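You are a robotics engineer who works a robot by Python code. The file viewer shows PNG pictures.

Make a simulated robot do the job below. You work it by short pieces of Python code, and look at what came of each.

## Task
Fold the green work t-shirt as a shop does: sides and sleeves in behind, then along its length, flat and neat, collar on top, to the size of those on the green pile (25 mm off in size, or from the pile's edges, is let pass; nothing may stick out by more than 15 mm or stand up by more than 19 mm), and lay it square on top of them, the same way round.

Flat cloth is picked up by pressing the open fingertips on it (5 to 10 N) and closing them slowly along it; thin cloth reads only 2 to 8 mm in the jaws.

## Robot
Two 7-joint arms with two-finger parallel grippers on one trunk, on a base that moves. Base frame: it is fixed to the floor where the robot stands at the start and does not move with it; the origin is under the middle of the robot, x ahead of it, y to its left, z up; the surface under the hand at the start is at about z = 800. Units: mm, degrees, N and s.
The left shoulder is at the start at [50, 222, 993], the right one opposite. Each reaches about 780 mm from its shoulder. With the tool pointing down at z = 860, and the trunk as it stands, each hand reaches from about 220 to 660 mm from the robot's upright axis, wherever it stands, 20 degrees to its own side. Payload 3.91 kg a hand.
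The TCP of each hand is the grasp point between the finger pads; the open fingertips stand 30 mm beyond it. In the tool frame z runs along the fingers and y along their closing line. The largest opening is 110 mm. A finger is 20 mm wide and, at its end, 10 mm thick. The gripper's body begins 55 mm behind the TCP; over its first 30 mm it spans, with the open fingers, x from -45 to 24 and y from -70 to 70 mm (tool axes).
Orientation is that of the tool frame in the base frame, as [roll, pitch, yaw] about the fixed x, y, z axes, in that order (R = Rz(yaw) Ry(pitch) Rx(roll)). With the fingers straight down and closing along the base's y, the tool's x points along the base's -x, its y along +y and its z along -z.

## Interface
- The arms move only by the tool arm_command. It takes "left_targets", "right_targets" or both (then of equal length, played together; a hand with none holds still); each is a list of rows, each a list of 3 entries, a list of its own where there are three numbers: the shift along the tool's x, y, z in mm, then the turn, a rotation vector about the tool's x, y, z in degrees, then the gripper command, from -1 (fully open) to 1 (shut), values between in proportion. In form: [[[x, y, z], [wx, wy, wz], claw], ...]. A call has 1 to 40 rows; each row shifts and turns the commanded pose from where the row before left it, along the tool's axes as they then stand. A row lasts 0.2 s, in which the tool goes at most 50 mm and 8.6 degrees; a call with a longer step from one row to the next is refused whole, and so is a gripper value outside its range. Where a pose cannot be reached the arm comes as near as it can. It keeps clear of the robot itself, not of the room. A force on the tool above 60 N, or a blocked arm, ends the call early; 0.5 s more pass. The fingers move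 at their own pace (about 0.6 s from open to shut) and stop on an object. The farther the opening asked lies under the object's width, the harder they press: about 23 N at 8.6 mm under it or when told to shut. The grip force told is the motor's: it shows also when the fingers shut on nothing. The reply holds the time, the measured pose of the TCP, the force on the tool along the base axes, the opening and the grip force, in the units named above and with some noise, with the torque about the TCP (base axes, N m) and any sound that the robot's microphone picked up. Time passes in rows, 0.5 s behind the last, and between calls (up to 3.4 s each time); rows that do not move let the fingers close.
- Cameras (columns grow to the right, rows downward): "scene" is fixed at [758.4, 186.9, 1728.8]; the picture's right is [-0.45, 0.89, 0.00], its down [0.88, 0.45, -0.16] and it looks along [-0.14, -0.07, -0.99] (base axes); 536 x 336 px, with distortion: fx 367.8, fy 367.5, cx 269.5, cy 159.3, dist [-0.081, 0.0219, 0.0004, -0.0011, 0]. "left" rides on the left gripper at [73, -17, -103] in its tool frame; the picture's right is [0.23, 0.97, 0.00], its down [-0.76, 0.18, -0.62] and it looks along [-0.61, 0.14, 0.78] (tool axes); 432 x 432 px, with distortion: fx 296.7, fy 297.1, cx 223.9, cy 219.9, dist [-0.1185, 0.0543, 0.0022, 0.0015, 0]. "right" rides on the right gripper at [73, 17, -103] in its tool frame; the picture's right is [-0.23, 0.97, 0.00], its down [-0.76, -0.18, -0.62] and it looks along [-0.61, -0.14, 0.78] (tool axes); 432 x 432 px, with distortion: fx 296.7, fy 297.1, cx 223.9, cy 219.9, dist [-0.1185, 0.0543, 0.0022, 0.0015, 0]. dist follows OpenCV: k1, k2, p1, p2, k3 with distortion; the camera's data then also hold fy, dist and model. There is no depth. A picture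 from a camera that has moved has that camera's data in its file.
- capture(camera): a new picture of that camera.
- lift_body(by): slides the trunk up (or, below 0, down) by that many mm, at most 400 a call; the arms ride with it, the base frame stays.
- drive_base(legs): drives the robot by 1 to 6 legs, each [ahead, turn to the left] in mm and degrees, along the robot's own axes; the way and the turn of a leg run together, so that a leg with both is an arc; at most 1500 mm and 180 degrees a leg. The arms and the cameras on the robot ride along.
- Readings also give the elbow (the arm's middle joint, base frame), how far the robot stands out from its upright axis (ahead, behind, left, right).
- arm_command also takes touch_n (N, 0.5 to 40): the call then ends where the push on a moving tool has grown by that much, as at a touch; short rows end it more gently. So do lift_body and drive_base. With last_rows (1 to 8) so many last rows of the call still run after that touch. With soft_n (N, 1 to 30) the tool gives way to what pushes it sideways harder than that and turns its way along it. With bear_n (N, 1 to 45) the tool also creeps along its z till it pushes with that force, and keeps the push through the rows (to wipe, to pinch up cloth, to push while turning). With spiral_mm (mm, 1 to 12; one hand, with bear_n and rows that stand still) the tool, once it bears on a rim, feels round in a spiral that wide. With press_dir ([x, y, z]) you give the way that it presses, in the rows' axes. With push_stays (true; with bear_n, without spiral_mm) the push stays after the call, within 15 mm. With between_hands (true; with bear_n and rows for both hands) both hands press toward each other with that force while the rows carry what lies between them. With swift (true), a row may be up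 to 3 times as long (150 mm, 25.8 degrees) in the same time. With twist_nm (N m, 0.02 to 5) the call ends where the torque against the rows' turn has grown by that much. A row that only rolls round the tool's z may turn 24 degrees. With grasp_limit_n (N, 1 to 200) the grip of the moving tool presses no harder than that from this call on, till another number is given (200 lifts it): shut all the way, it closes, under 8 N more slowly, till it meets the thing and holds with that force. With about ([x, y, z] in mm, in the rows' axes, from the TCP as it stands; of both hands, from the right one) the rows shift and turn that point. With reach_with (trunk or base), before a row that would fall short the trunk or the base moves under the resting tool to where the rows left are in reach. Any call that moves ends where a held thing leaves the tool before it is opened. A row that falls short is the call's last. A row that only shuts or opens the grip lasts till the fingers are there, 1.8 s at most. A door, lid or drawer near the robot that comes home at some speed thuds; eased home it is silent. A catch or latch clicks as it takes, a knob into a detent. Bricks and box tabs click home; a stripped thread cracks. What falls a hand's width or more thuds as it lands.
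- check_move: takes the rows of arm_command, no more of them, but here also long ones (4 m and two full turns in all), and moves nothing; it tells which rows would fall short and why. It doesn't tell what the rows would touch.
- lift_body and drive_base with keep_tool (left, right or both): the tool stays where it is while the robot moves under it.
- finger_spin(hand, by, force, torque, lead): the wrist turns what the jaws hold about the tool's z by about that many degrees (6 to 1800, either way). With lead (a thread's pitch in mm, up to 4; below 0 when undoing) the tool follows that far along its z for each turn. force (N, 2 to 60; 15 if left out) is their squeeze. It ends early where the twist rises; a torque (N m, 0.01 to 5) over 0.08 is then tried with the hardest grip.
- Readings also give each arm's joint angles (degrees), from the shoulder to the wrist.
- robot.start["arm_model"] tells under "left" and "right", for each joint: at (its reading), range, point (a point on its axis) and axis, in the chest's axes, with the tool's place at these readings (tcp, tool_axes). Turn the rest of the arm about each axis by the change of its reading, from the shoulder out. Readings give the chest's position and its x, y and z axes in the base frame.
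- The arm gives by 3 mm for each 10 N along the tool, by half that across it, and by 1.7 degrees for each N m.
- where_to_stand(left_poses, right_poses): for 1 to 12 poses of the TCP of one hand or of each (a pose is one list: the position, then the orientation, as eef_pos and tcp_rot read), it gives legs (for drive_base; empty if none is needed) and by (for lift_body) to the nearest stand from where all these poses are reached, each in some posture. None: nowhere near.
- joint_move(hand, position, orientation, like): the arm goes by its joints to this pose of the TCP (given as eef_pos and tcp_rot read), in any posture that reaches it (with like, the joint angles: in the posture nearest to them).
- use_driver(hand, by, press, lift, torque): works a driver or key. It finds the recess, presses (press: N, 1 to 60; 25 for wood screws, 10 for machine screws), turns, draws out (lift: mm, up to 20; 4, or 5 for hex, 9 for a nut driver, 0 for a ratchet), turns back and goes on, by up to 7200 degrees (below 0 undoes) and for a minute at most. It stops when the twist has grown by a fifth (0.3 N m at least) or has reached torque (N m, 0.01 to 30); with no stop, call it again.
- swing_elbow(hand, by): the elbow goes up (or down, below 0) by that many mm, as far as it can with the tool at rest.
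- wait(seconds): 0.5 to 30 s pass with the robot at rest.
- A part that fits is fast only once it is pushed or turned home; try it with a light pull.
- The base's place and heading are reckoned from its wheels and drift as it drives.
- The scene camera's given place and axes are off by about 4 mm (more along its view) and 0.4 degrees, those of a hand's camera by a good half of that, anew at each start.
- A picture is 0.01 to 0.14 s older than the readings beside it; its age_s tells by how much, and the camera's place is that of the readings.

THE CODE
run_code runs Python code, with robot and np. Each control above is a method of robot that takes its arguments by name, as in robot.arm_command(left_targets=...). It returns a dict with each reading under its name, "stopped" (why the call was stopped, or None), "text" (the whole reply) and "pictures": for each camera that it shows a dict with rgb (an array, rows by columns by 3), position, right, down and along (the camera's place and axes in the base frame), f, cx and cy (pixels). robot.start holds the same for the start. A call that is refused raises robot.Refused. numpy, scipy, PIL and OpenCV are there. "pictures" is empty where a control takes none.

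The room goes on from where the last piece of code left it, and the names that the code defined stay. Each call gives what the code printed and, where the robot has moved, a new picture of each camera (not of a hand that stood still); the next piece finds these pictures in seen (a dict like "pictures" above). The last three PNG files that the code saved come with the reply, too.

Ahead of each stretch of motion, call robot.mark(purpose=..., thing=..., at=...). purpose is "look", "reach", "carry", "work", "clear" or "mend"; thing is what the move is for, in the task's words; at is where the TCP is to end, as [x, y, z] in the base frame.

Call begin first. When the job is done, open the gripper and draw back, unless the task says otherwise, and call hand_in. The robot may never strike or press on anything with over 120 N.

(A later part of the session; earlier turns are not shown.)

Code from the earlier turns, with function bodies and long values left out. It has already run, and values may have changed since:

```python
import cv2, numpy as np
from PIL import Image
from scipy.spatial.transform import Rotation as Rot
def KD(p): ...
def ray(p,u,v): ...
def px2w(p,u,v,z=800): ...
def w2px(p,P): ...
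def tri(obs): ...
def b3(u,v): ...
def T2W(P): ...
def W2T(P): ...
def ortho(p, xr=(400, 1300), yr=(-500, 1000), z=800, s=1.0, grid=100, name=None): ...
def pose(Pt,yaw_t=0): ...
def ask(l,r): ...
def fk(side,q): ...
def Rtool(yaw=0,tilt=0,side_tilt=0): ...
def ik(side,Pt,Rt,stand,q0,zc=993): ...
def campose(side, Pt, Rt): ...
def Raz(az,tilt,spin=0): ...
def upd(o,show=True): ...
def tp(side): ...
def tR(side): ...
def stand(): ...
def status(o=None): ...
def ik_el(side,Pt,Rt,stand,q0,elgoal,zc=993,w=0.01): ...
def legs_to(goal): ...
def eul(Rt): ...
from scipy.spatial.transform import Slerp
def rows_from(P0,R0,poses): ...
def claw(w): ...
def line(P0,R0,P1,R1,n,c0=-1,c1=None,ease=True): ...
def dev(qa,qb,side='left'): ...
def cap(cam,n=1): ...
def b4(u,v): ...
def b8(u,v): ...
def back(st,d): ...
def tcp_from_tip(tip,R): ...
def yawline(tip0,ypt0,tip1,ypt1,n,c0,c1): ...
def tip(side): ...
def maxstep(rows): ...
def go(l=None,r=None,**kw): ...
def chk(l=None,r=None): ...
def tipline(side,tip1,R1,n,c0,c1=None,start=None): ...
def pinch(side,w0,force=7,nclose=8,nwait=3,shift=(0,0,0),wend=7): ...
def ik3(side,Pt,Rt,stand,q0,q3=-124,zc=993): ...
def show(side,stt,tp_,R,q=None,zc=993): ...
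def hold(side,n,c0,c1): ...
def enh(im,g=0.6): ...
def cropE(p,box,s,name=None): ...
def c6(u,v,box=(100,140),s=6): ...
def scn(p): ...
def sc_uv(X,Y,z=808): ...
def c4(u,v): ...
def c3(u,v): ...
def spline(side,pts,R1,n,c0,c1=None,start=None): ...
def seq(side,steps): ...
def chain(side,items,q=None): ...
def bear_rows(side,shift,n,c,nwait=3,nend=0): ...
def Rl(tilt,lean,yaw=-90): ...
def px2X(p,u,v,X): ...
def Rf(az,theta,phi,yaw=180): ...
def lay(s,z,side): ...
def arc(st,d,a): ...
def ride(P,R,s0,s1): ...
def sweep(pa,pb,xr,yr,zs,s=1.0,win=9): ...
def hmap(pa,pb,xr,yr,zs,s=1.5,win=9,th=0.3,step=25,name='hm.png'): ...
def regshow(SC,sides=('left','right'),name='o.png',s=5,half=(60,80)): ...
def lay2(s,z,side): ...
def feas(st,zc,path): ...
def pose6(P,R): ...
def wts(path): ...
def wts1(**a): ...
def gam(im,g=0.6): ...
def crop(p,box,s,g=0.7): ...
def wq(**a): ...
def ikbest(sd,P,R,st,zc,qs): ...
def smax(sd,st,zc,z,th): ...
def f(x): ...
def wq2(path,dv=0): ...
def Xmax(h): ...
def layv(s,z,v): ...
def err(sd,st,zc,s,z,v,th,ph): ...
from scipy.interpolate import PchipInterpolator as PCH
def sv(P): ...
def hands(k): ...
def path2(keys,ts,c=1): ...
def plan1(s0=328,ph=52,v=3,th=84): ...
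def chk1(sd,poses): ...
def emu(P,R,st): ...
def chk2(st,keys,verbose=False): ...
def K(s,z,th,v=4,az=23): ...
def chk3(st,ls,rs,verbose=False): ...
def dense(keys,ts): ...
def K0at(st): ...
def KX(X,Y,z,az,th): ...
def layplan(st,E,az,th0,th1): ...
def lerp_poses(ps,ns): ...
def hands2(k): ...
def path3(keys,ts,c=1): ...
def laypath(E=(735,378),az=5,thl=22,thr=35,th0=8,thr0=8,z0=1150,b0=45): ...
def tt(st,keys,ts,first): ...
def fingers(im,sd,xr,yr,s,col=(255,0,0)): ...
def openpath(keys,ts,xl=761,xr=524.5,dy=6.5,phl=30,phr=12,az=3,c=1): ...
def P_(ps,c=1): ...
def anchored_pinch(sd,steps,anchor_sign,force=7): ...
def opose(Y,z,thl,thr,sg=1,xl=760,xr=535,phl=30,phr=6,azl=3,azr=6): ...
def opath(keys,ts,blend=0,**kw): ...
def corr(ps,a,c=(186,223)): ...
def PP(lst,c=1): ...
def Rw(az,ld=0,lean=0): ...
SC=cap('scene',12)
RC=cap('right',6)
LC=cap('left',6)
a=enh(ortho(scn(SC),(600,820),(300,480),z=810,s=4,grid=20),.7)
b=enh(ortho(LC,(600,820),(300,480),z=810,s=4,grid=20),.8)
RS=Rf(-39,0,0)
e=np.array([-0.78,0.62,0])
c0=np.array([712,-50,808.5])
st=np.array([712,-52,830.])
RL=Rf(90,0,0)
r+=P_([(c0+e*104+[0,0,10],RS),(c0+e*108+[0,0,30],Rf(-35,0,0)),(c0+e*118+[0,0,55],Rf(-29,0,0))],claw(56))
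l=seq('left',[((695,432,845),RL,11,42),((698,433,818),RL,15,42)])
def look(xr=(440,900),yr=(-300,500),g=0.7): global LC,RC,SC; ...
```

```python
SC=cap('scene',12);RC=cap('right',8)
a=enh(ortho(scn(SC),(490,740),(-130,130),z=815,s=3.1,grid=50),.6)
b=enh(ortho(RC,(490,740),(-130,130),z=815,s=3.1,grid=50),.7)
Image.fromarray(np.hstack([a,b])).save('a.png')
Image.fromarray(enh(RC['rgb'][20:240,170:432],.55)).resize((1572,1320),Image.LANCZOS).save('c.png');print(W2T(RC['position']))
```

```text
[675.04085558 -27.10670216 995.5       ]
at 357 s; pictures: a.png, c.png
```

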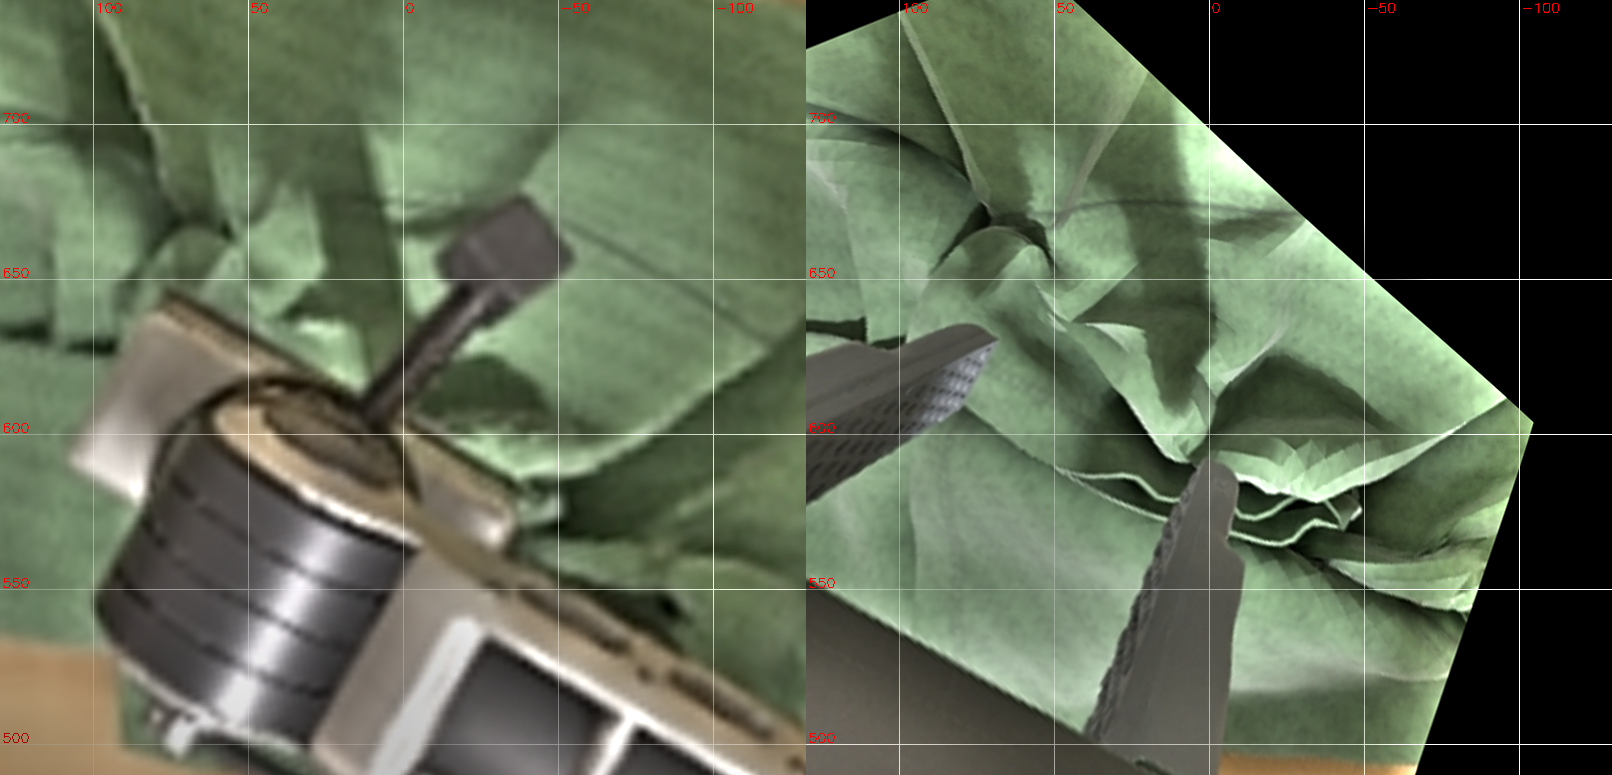

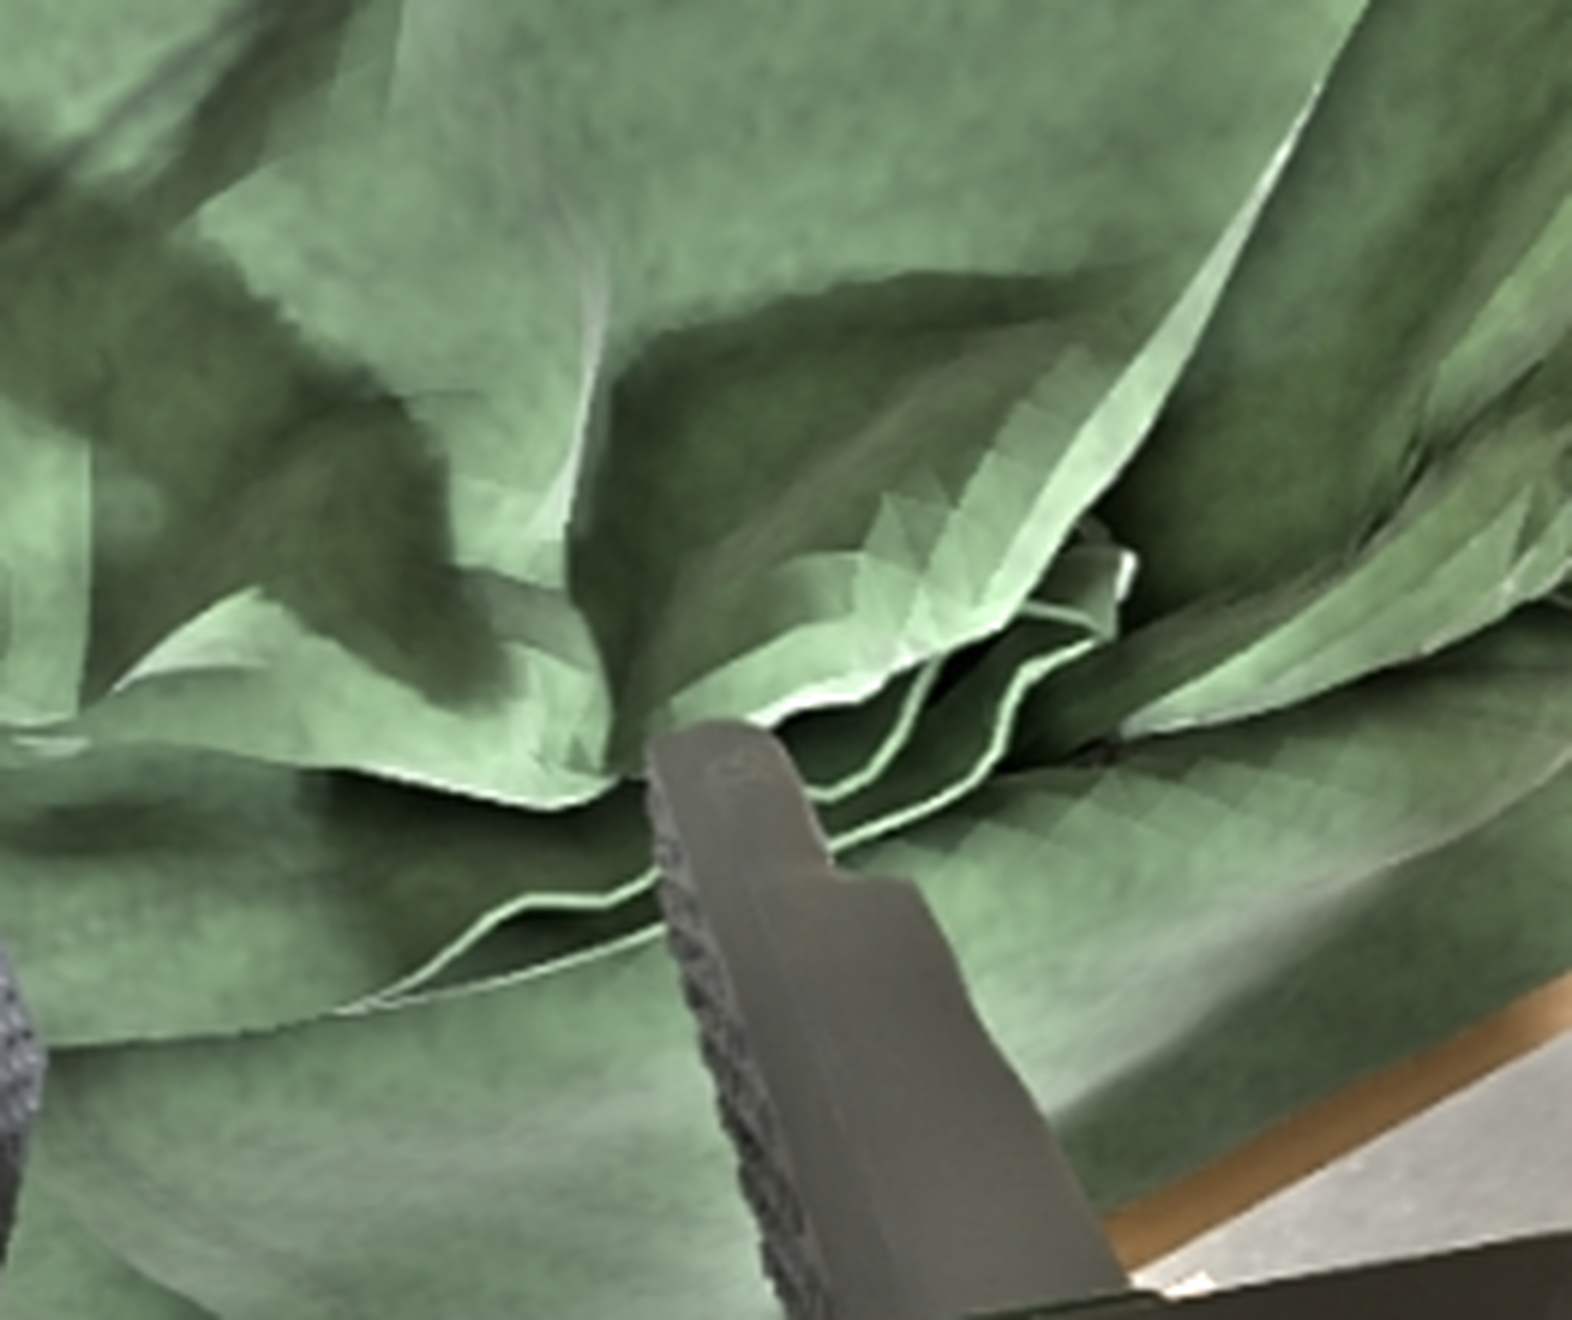

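```python
RC0=RC
r=spline('right',[(600,0,872),(574,-26,862)],Rf(-96,0,0),10,claw(56),claw(22))
if chk(None,r):
    robot.mark(purpose='mend',thing='far sleeve of the green work t-shirt',at=T2W(r[-1][0]).tolist())
    go(None,r)
    RC=cap('right',8);SC=cap('scene',8)
    Image.fromarray(enh(RC['rgb'][40:280,80:380],.55)).resize((1500,1200),Image.LANCZOS).save('c.png');print(W2T(RC['position']))
    Z,C=hmap(RC0,RC,(530,660),(-90,40),np.arange(802,850,1.),s=4,win=15,th=0.4,step=12,name='a.png')
```

```text
R (np.float64(8.1), np.float64(7.95))
every row is in reach
stopped: None t 358.9
  left [697.9 433.2 847.5] F [ 2.  -0.3  1.7] w 3.5 gf 22.2 elb [ 509.  651. 1042.] q [ 79.  60. -82. 105.  84. -90. -37.]
  right [574.7 -26.1 891.8] F [-0.4  1.4  0.3] w 22.2 gf 0.0 elb [ 409. -260. 1110.] q [ 102.   52. -102.  120.  -84.   84.  154.]
  stand [229.5 219.   -8.1] chest [161.7, 271.3, 1071.8]
[549.78615924 -96.93435461 994.3       ]
at 359 s; pictures: scene, right, c.png, a.png
```

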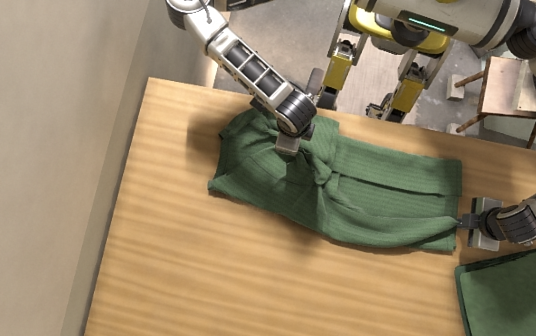

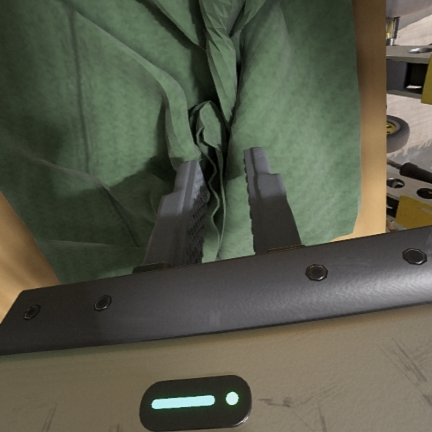

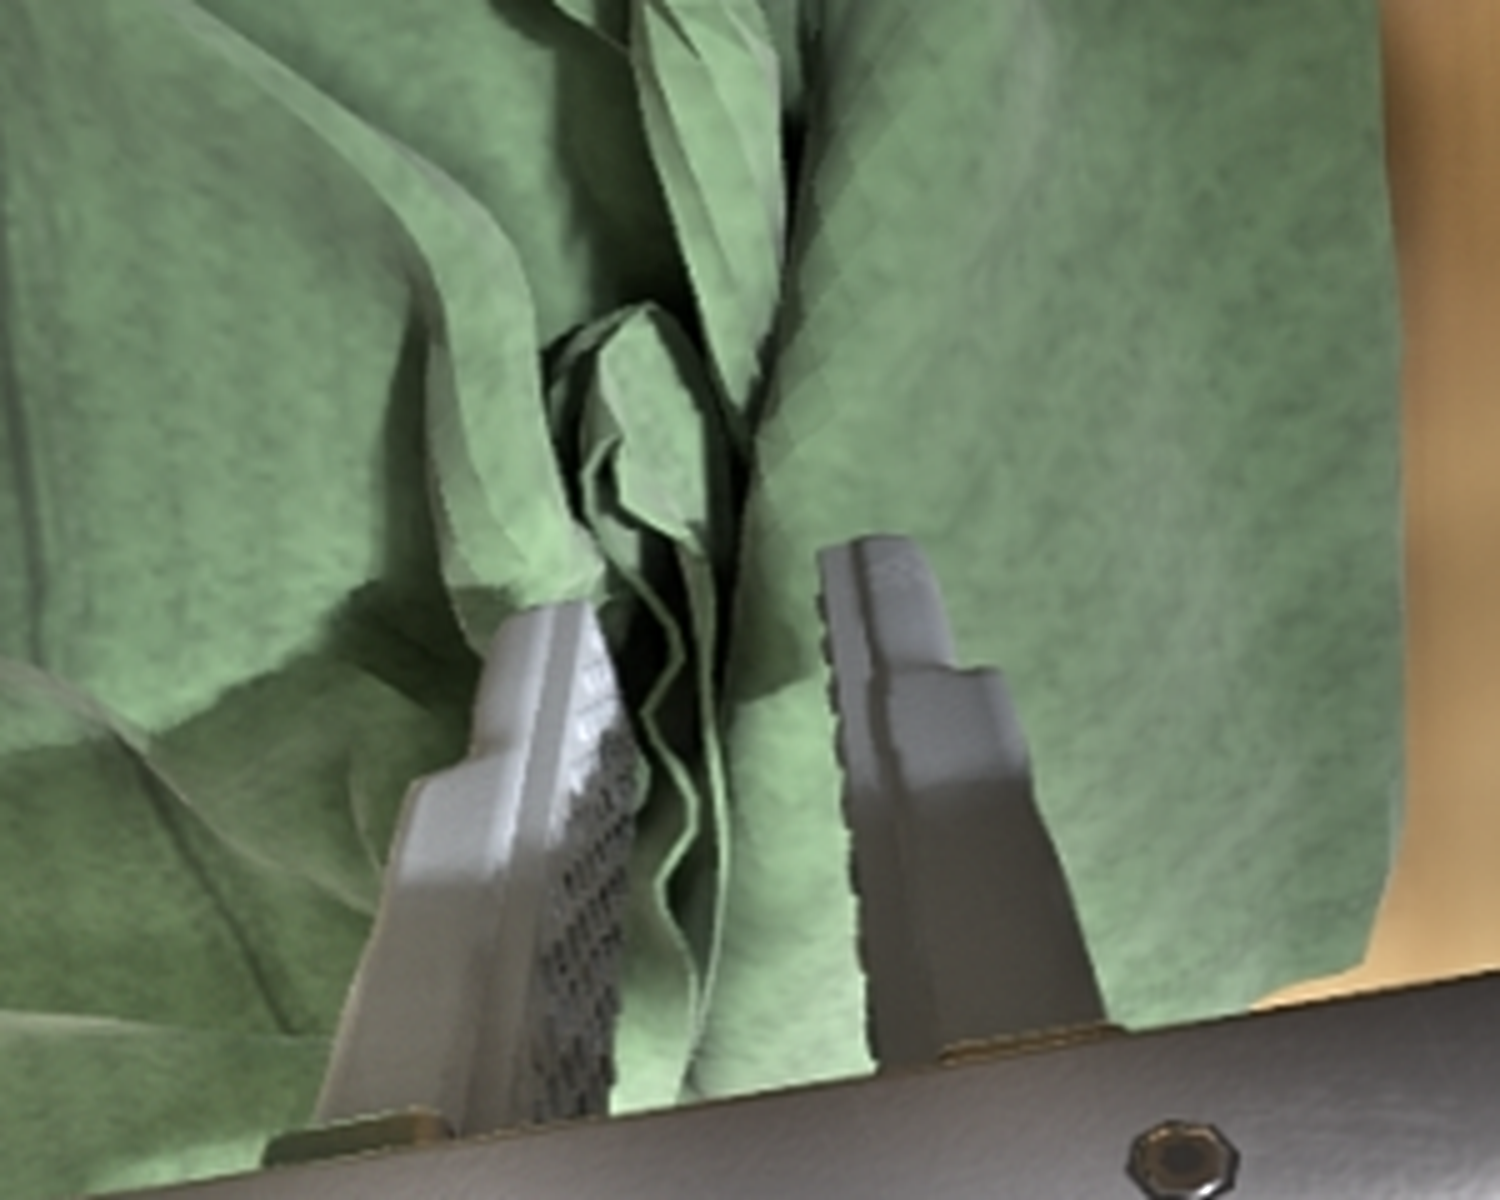

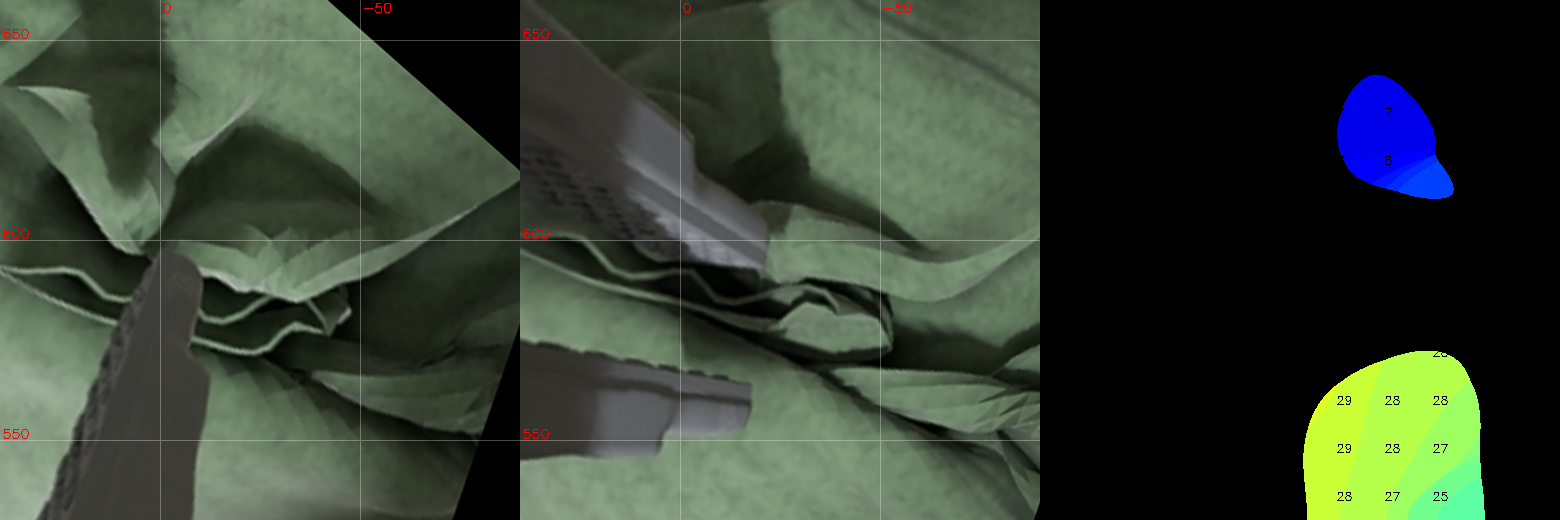

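```python
ims=[]
for z in (826,832,838):
    a=enh(ortho(RC0,(550,620),(-70,40),z=z,s=7,grid=10),.6);b=enh(ortho(RC,(550,620),(-70,40),z=z,s=7,grid=10),.6)
    ims.append(np.hstack([a,b]))
Image.fromarray(np.vstack(ims)).save('a.png')
```

```text
at 359 s; pictures: a.png
```

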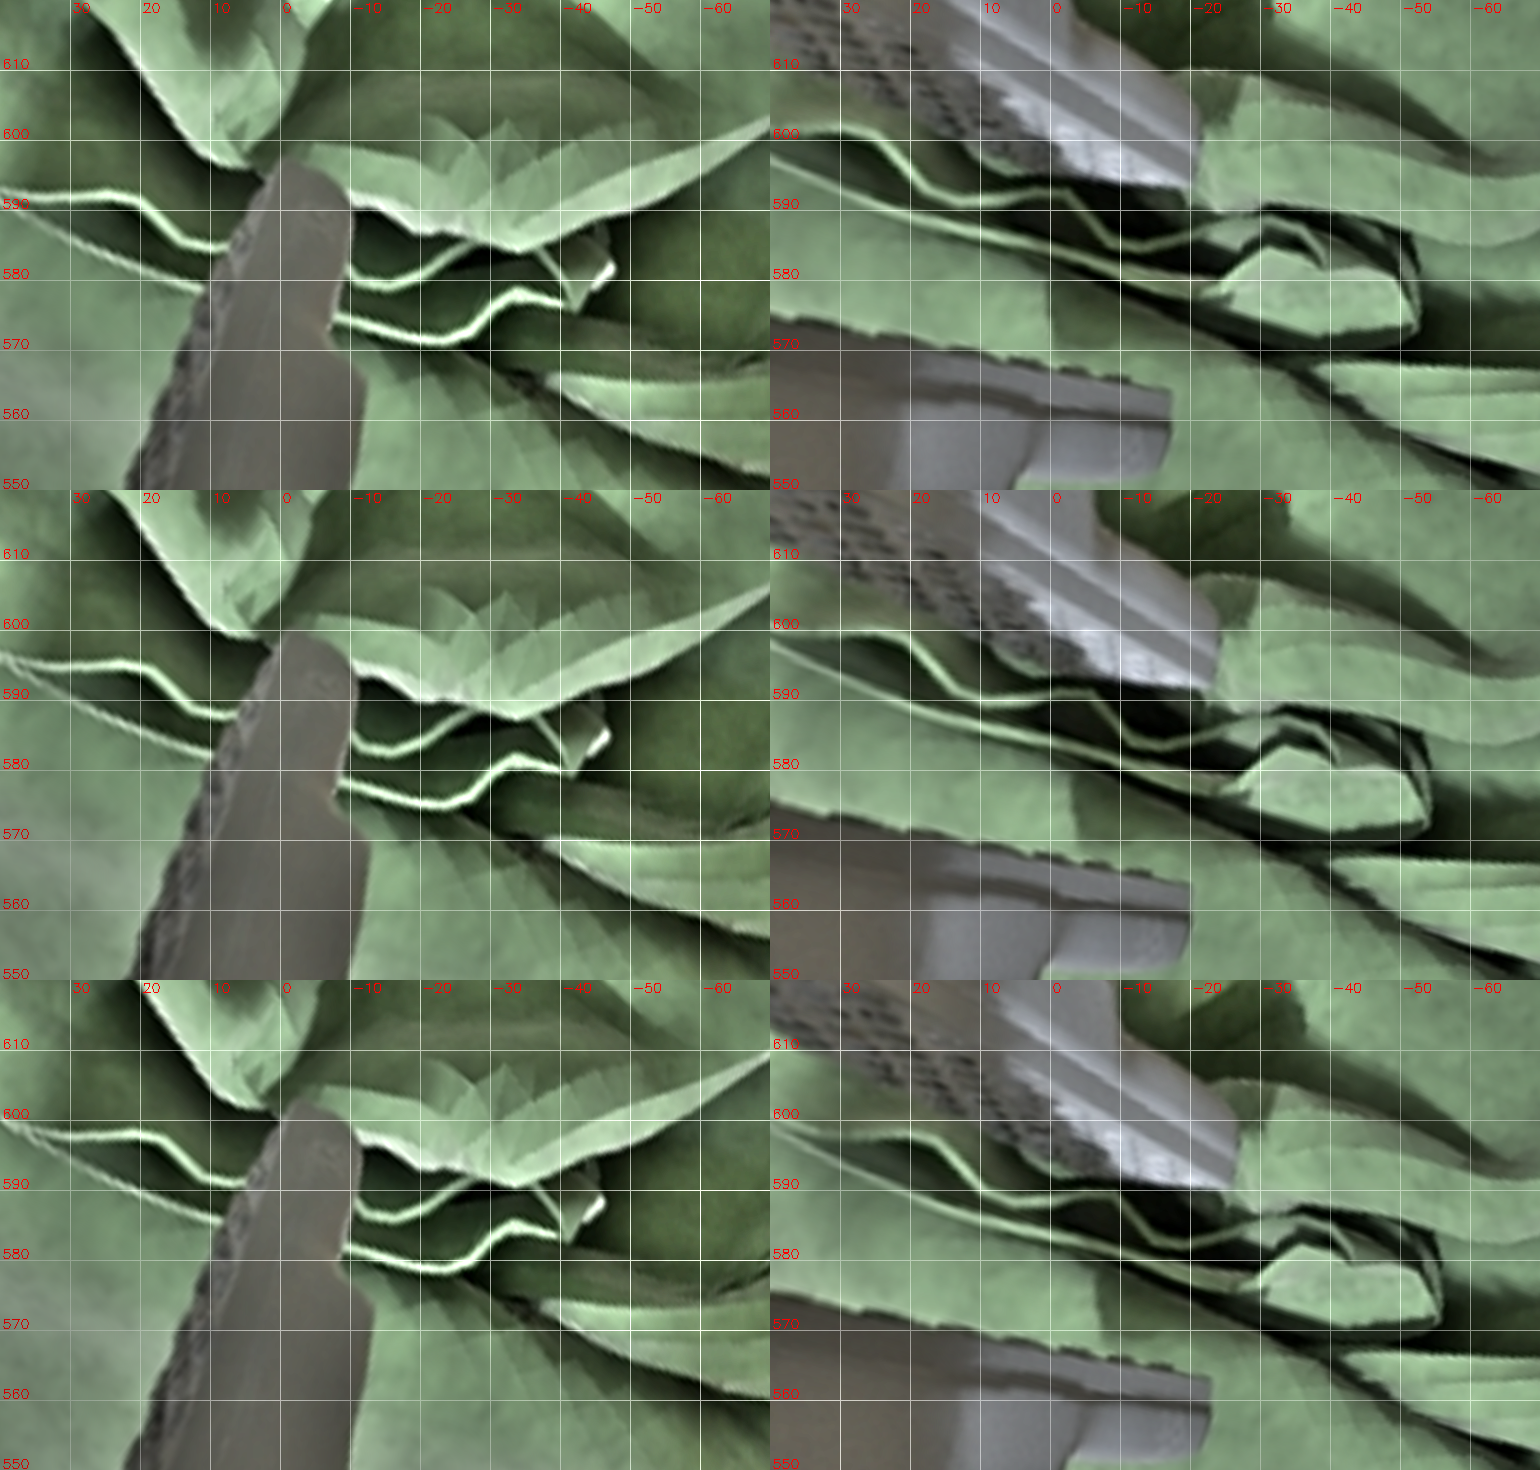

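```python
RR=Rf(-99,0,0)
r=seq('right',[((581.5,-22,842),RR,3,15),((581.5,-22,819),RR,6,15)])
robot.mark(purpose='mend',thing='far sleeve of the green work t-shirt',at=T2W(r[-1][0]).tolist())
go(None,r)
o=upd(robot.arm_command(right_targets=[[[0,0,0],[0,0,0],1]]*3))
r=spline('right',[(590,-26,850),(612,-34,885)],Rf(-97,0,0),6,1)
go(None,r)
look()
```

```text
stopped: None t 361.0
  left [697.9 433.2 847.5] F [ 1.9 -0.5  1.2] w 3.5 gf 22.6 elb [ 509.  651. 1043.] q [ 79.  60. -82. 105.  84. -90. -37.]
  right [580.9 -21.1 849.6] F [0.7 1.9 2.3] w 14.0 gf 0.6 elb [ 421. -254. 1098.] q [  98.   50. -107.  118.  -90.   79.  159.]
  stand [229.5 219.   -8.1] chest [161.7, 271.3, 1072.7]
stopped: None t 362.2
  left [697.9 433.2 847.5] F [ 1.9 -0.2  1. ] w 3.5 gf 23.2 elb [ 509.  651. 1043.] q [ 79.  60. -82. 105.  84. -90. -37.]
  right [580.9 -21.1 850. ] F [0.9 1.7 2. ] w 2.7 gf 22.8 elb [ 421. -254. 1098.] q [  99.   50. -107.  118.  -90.   79.  159.]
  stand [229.5 219.   -8.1] chest [161.7, 271.3, 1072.7]
stopped: None t 363.8
  left [697.9 433.2 847.5] F [ 1.9 -0.3  1.2] w 3.5 gf 22.4 elb [ 509.  651. 1043.] q [ 79.  60. -82. 105.  84. -90. -37.]
  right [612.7 -34.7 915.3] F [-1.3  0.7  1.4] w 2.7 gf 23.3 elb [ 421. -250. 1120.] q [ 104.   49. -101.  111.  -81.   86.  149.]
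  stand [229.5 219.   -8.1] chest [161.7, 271.3, 1072.7]
at 364 s; pictures: scene, right, b.png, a.png
```

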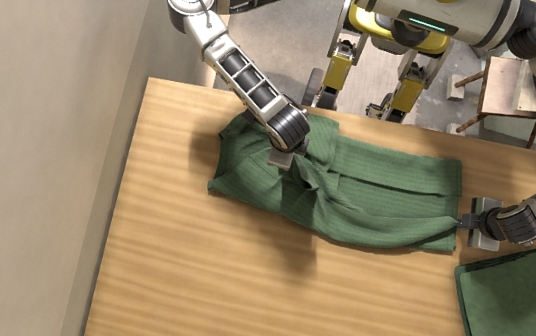

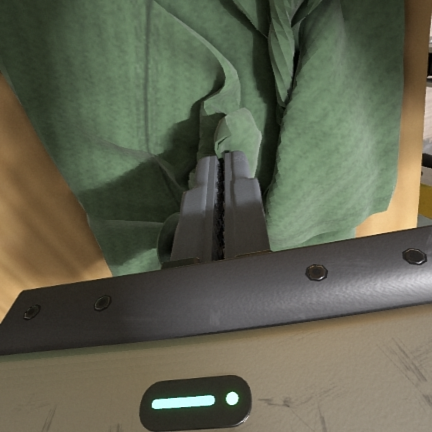

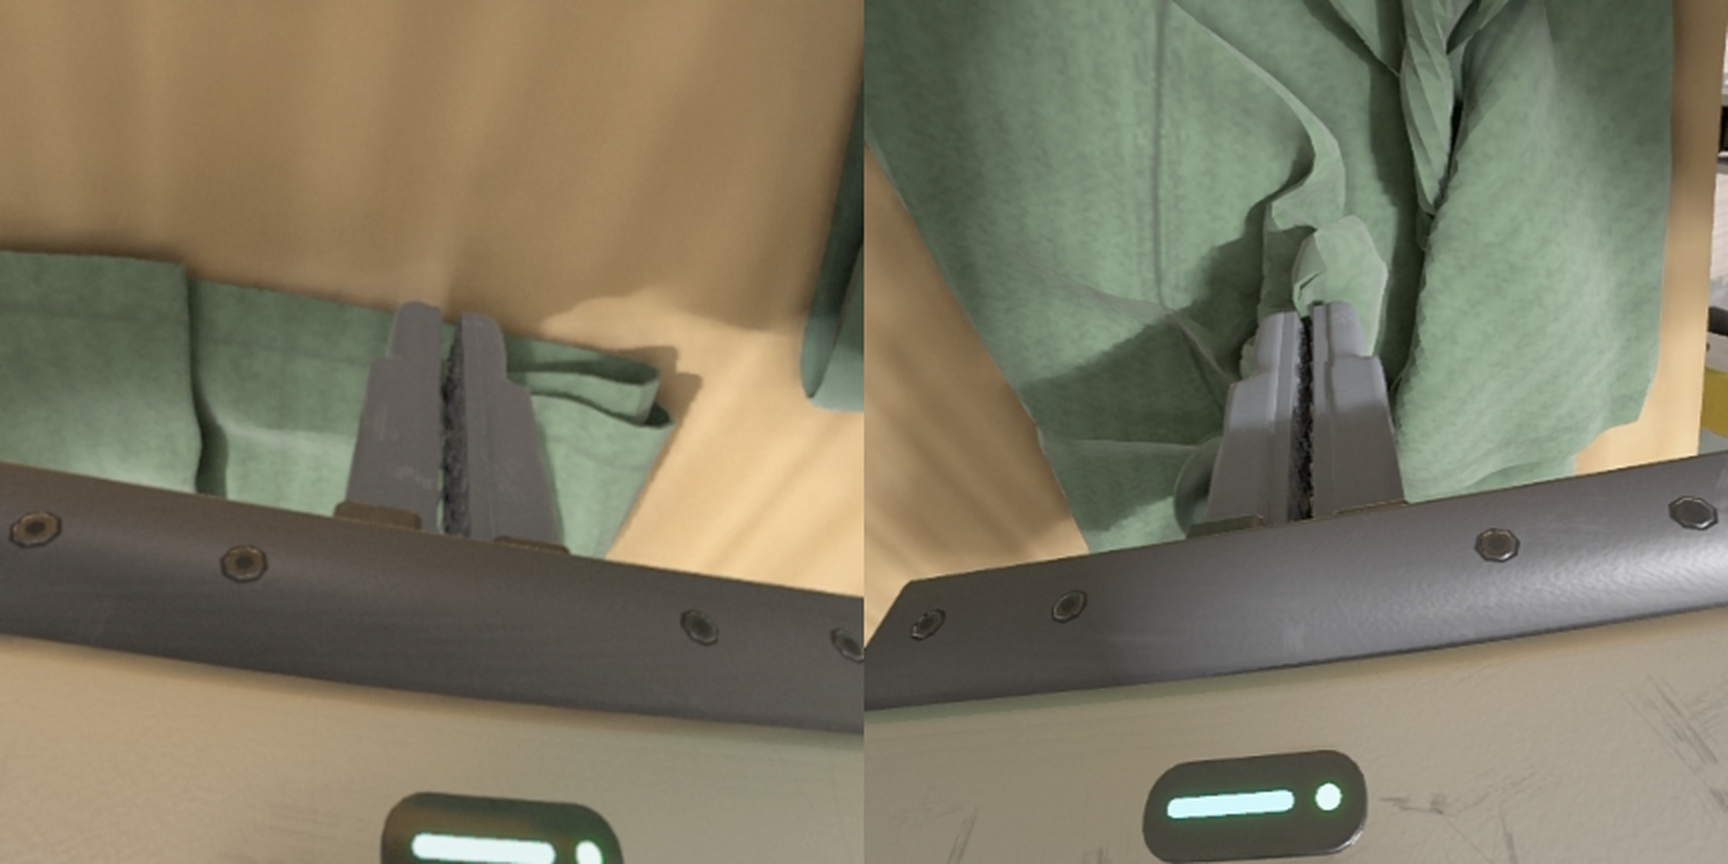

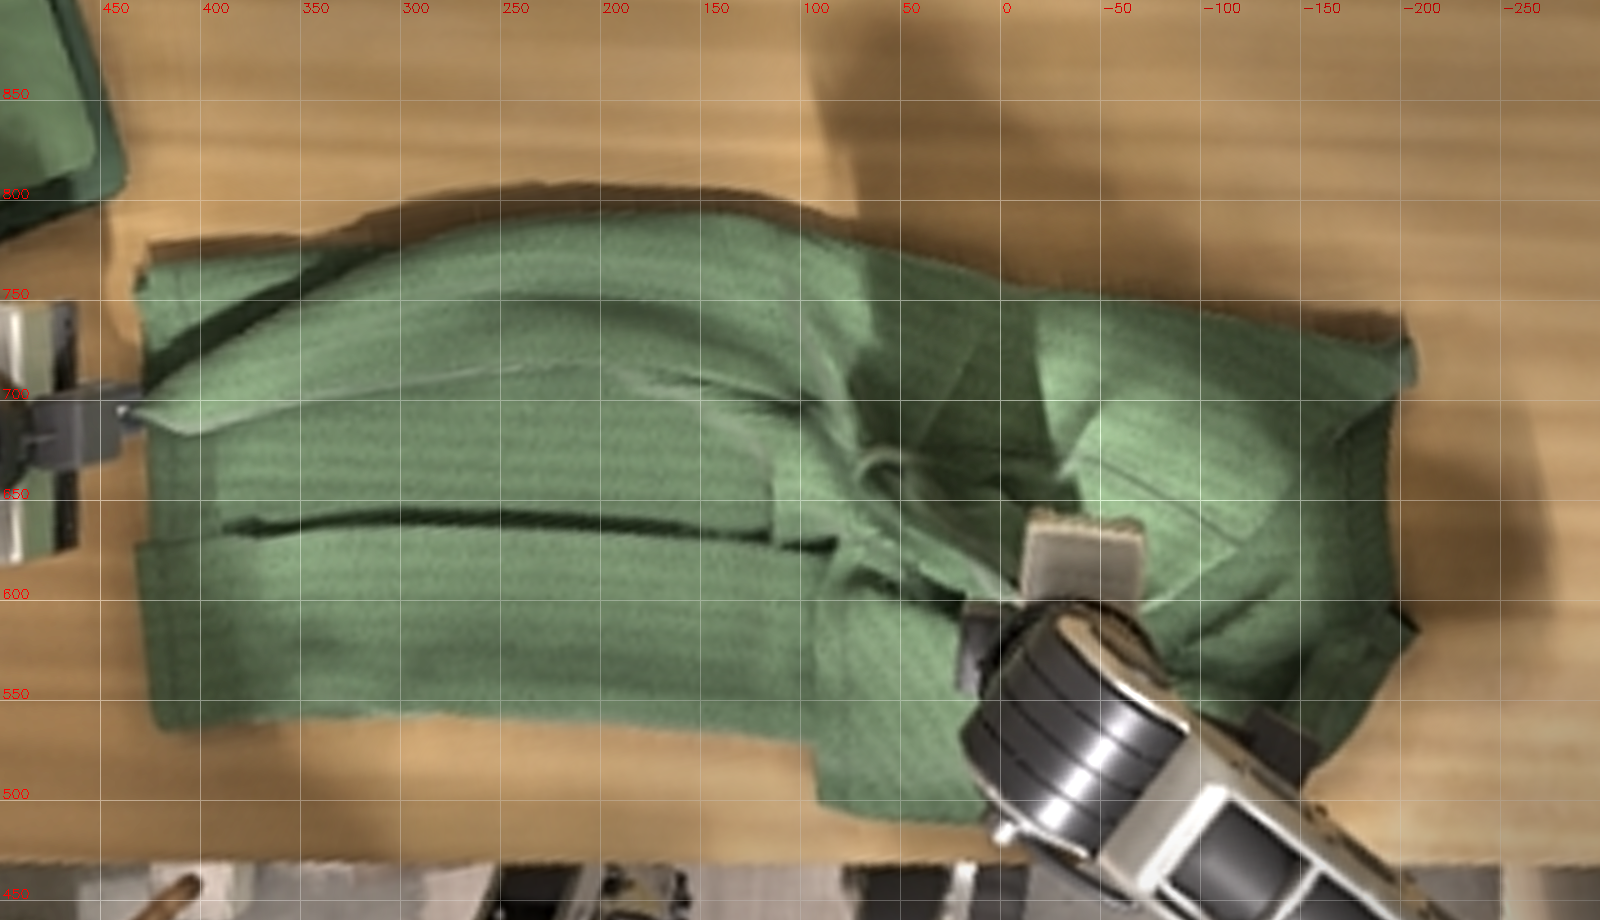

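```python
tl=tip('left');tr=tip('right');RL0=tR('left');RR0=tR('right')
ts=[0,6,11,17,24]
kr=PCH(ts,np.array([tr,(690,-42,960),(770,-48,1000),(880,-54,935),(988,-58,850)]))
kl=PCH(ts,np.array([tl,(735,432,870),(780,432,905),(835,436,890),(890,442,850)]))
sr=Slerp([0,24],Rot.from_matrix([RR0,Rw(-60,-5,56)]));sl=Slerp([0,24],Rot.from_matrix([RL0,Rw(88,0,24)]))
r=P_([(kr(i),sr(i).as_matrix()) for i in range(1,25)]);l=P_([(kl(i),sl(i).as_matrix()) for i in range(1,25)])
print(max(np.linalg.norm(kr(i)-kl(i)) for i in range(25)))
if chk(l,r):
    robot.mark(purpose='mend',thing='far side and sleeve of the green work t-shirt',at=T2W(r[-1][0]).tolist())
    go(l,r);look((440,1040))
```

```text
509.5134934425192
L (np.float64(12.4), np.float64(1.01))
R (np.float64(23.2), np.float64(2.76))
every row is in reach
stopped: None t 370.5
  left [878.3 442.  877.8] F [ 0.3  0.9 -1.4] w 3.5 gf 22.8 elb [ 556.  596. 1044.] q [ 82.  46. -80.  75.  68. -72. -53.]
  right [962.8 -55.6 866.2] F [-2.3  3.3  1.4] w 2.7 gf 22.9 elb [ 531. -101. 1038.] q [  84.   13. -104.   38. -122.   28.  104.]
  stand [229.5 219.   -8.1] chest [161.6, 271.3, 1073.5]
at 371 s; pictures: scene, right, left, b.png, a.png
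```

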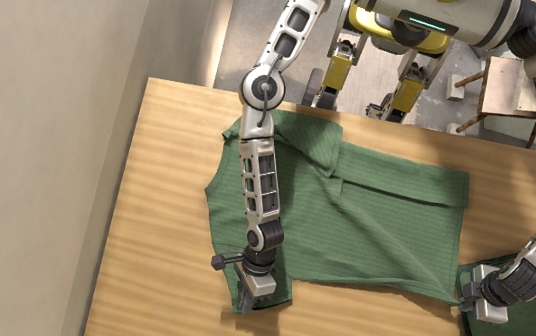

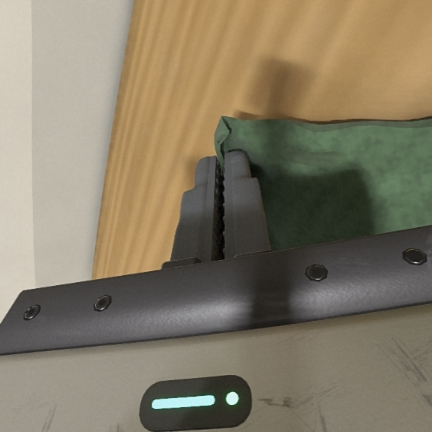

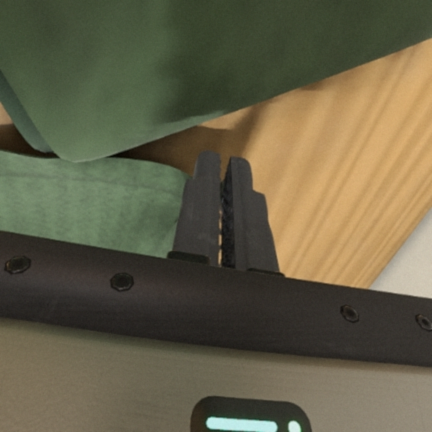

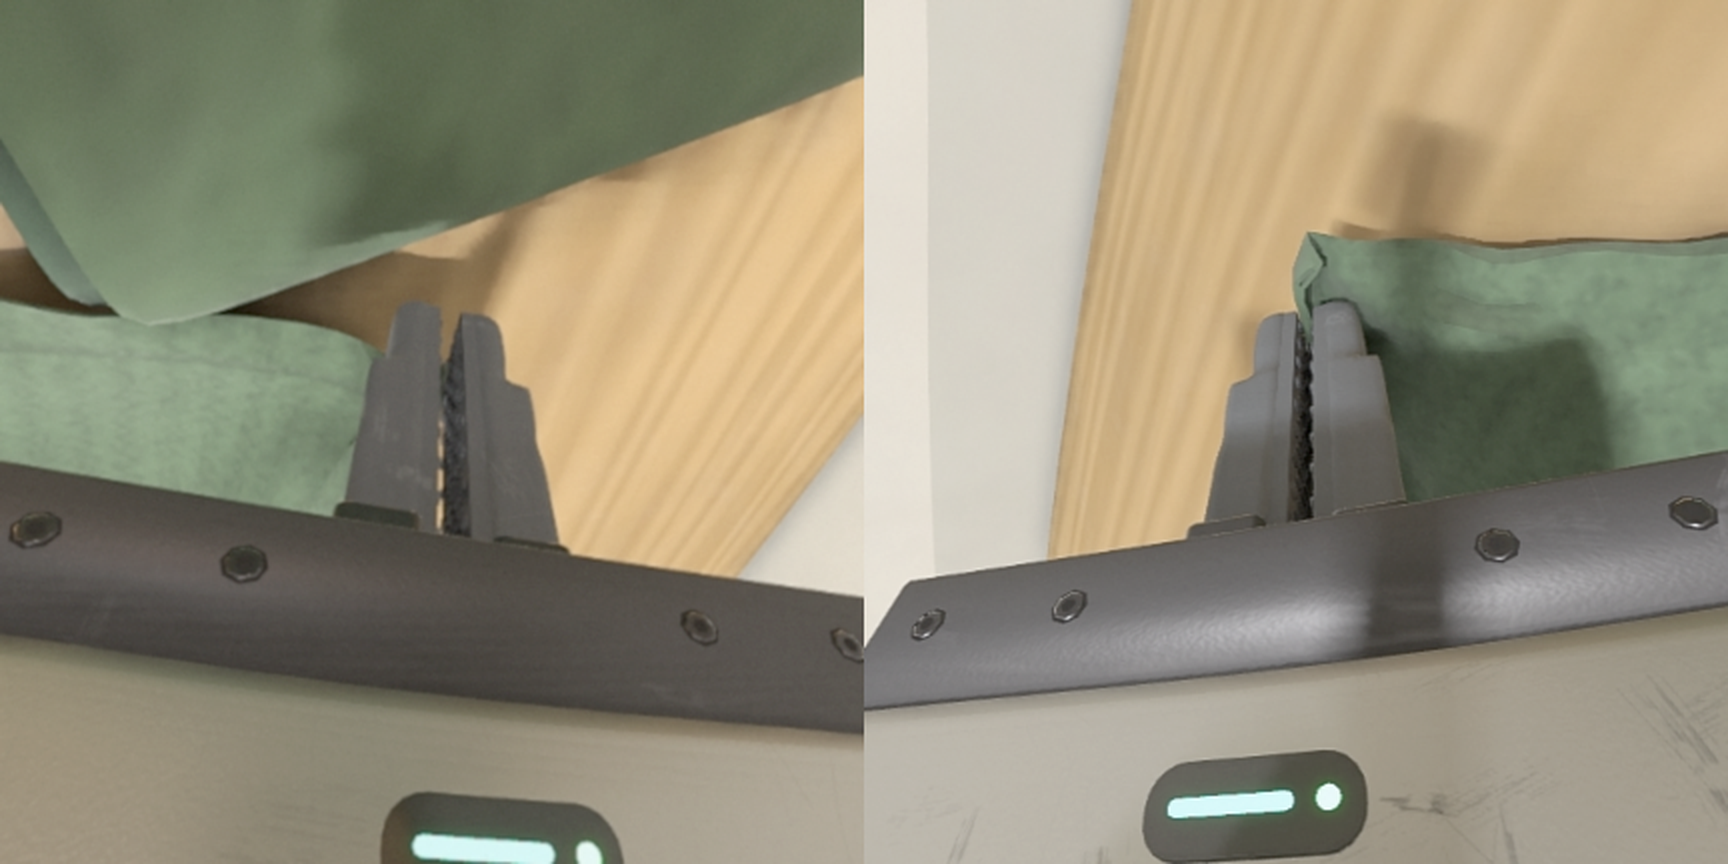

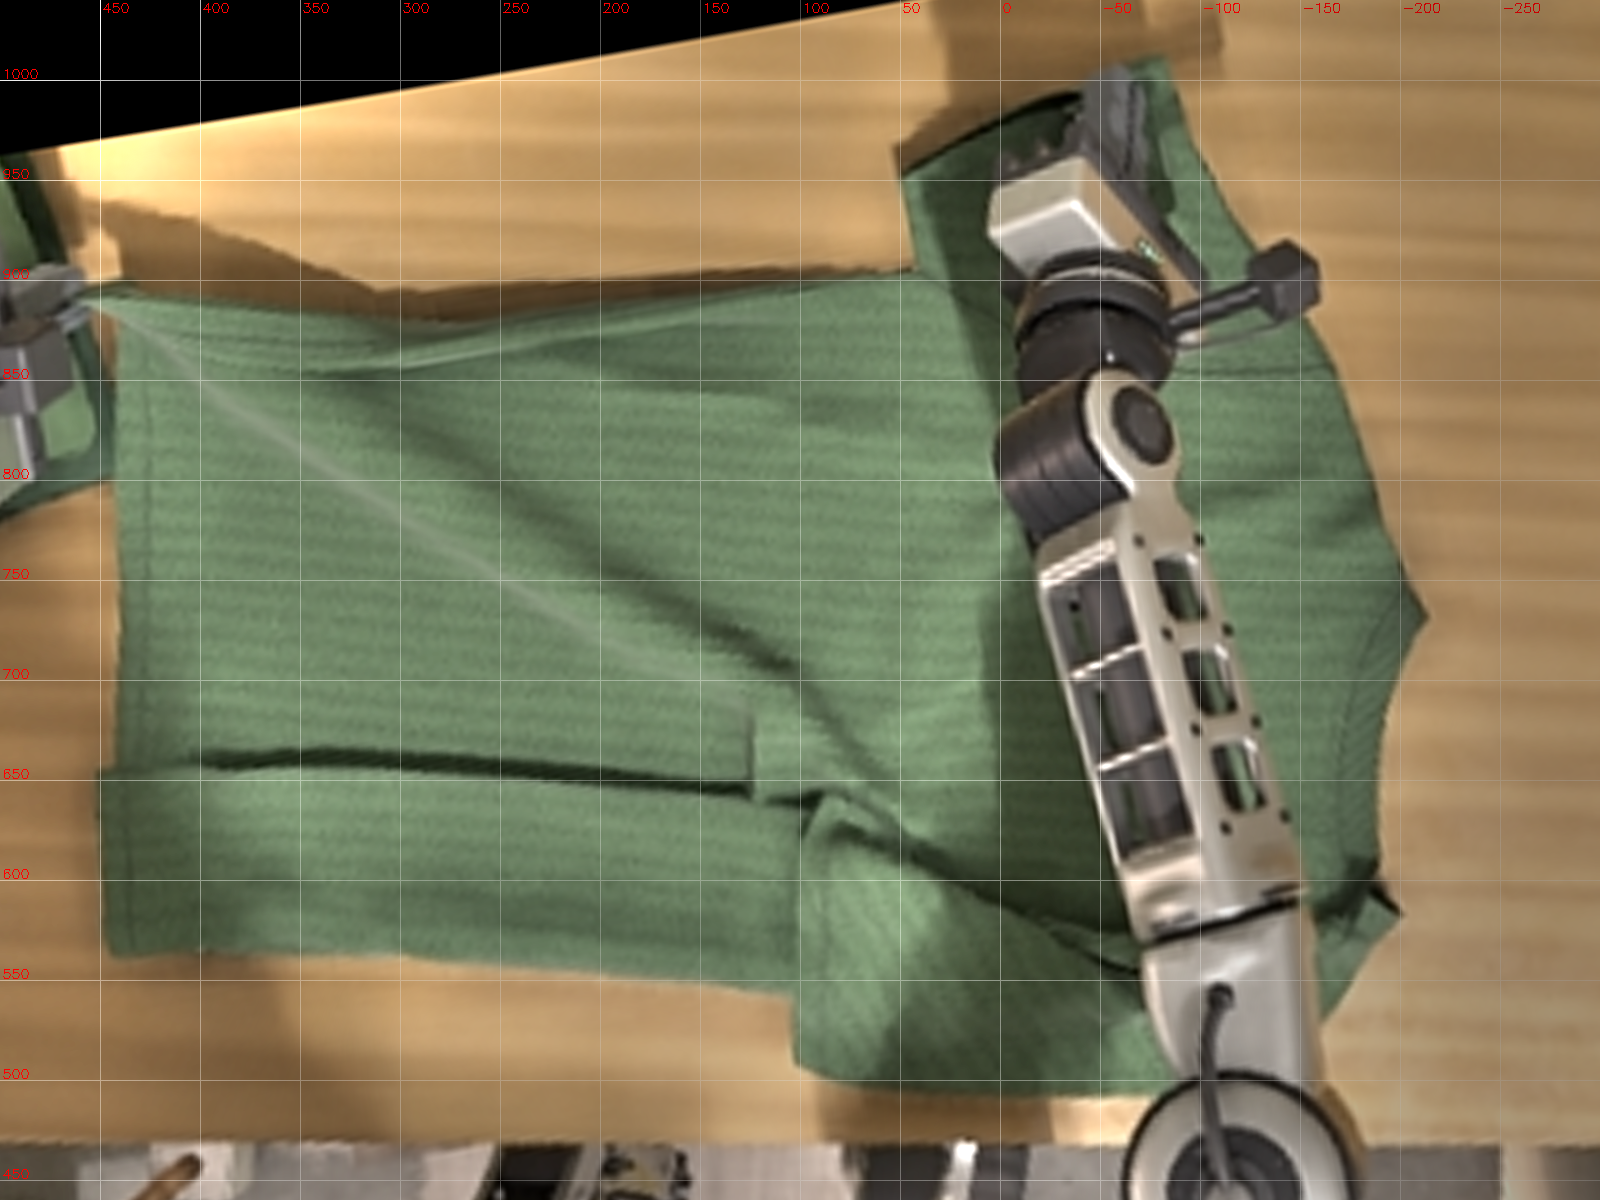

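```python
tl=tip('left');tr=tip('right');RL0=tR('left');RR0=tR('right')
ts=[0,4,10,16,21,27]
kr=PCH(ts,np.array([tr,(955,-53,876),(856,-44,874),(762,-35,866),(684,-28,856),(622,-23,840)]))
kl=PCH(ts,np.array([tl,(896,434,822),(885,434,830),(850,435,856),(806,436,856),(762,438,834)]))
sr=Slerp([0,27],Rot.from_matrix([RR0,Rw(-120,-34,34)]));sl=Slerp([0,10,27],Rot.from_matrix([RL0,Rw(88,0,26),Rw(88,0,22)]))
r=P_([(kr(i),sr(i).as_matrix()) for i in range(1,28)]);l=P_([(kl(i),sl(i).as_matrix()) for i in range(1,28)])
if chk(l,r):
    robot.mark(purpose='work',thing='far side and sleeve of the green work t-shirt',at=T2W(r[-1][0]).tolist())
    go(l,r);look()
```

```text
L (np.float64(11.0), np.float64(0.24))
R (np.float64(18.1), np.float64(2.22))
right hand would fall short: row 26, 27 (row 26: joint 6, 7 at its end (1 is at the shoulder); short by 3.0 mm and 1.0 degrees; another posture of the arm reaches the last pose; with reach_with the robot looks for a place from which the rows are in reach)
at 371 s; pictures: scene
```

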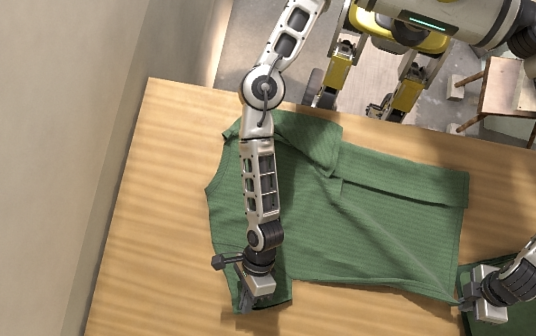

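```python
for az,ld,ln in [(-112,-20,30),(-108,-15,28),(-104,-10,26),(-110,-10,20)]:
    sr=Slerp([0,27],Rot.from_matrix([RR0,Rw(az,ld,ln)]))
    r=P_([(kr(i),sr(i).as_matrix()) for i in range(1,28)])
    print(az,ld,ln)
    if chk(None,r+P_([(np.array([594,-20,812.]),Rw(az,ld,ln)),(np.array([570,-10,850.]),Rw(az,ld,ln-8))])): break
if chk(l,r):
    robot.mark(purpose='work',thing='far side and sleeve of the green work t-shirt',at=T2W(r[-1][0]).tolist())
    go(l,r);look()
```

```text
-112 -20 30
R (np.float64(45.6), np.float64(8.0))
right hand would fall short: row 29 (row 29: joint 6, 7 at its end (1 is at the shoulder); short by 7.0 mm and 1.0 degrees; another posture of the arm reaches the last pose; with reach_with the robot looks for a place from which the rows are in reach)
-108 -15 28
R (np.float64(45.5), np.float64(8.0))
every row is in reach
L (np.float64(11.0), np.float64(0.24))
R (np.float64(18.0), np.float64(2.0))
every row is in reach
stopped: None t 376.7
  left [750.5 438.7 862.5] F [ 2.   0.6 -0.1] w 3.5 gf 23.5 elb [ 496.  661. 1044.] q [ 77.  63. -81. 110.  66. -77. -36.]
  right [608.2 -17.7 867.8] F [0.4 1.2 2.6] w 2.7 gf 23.0 elb [ 402. -252.  985.] q [  62.   50.  -69.  132. -132.   97.  173.]
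  stand [229.5 219.   -8.1] chest [161.7, 271.4, 1073.8]
at 377 s; pictures: scene, right, left, b.png, a.png
```

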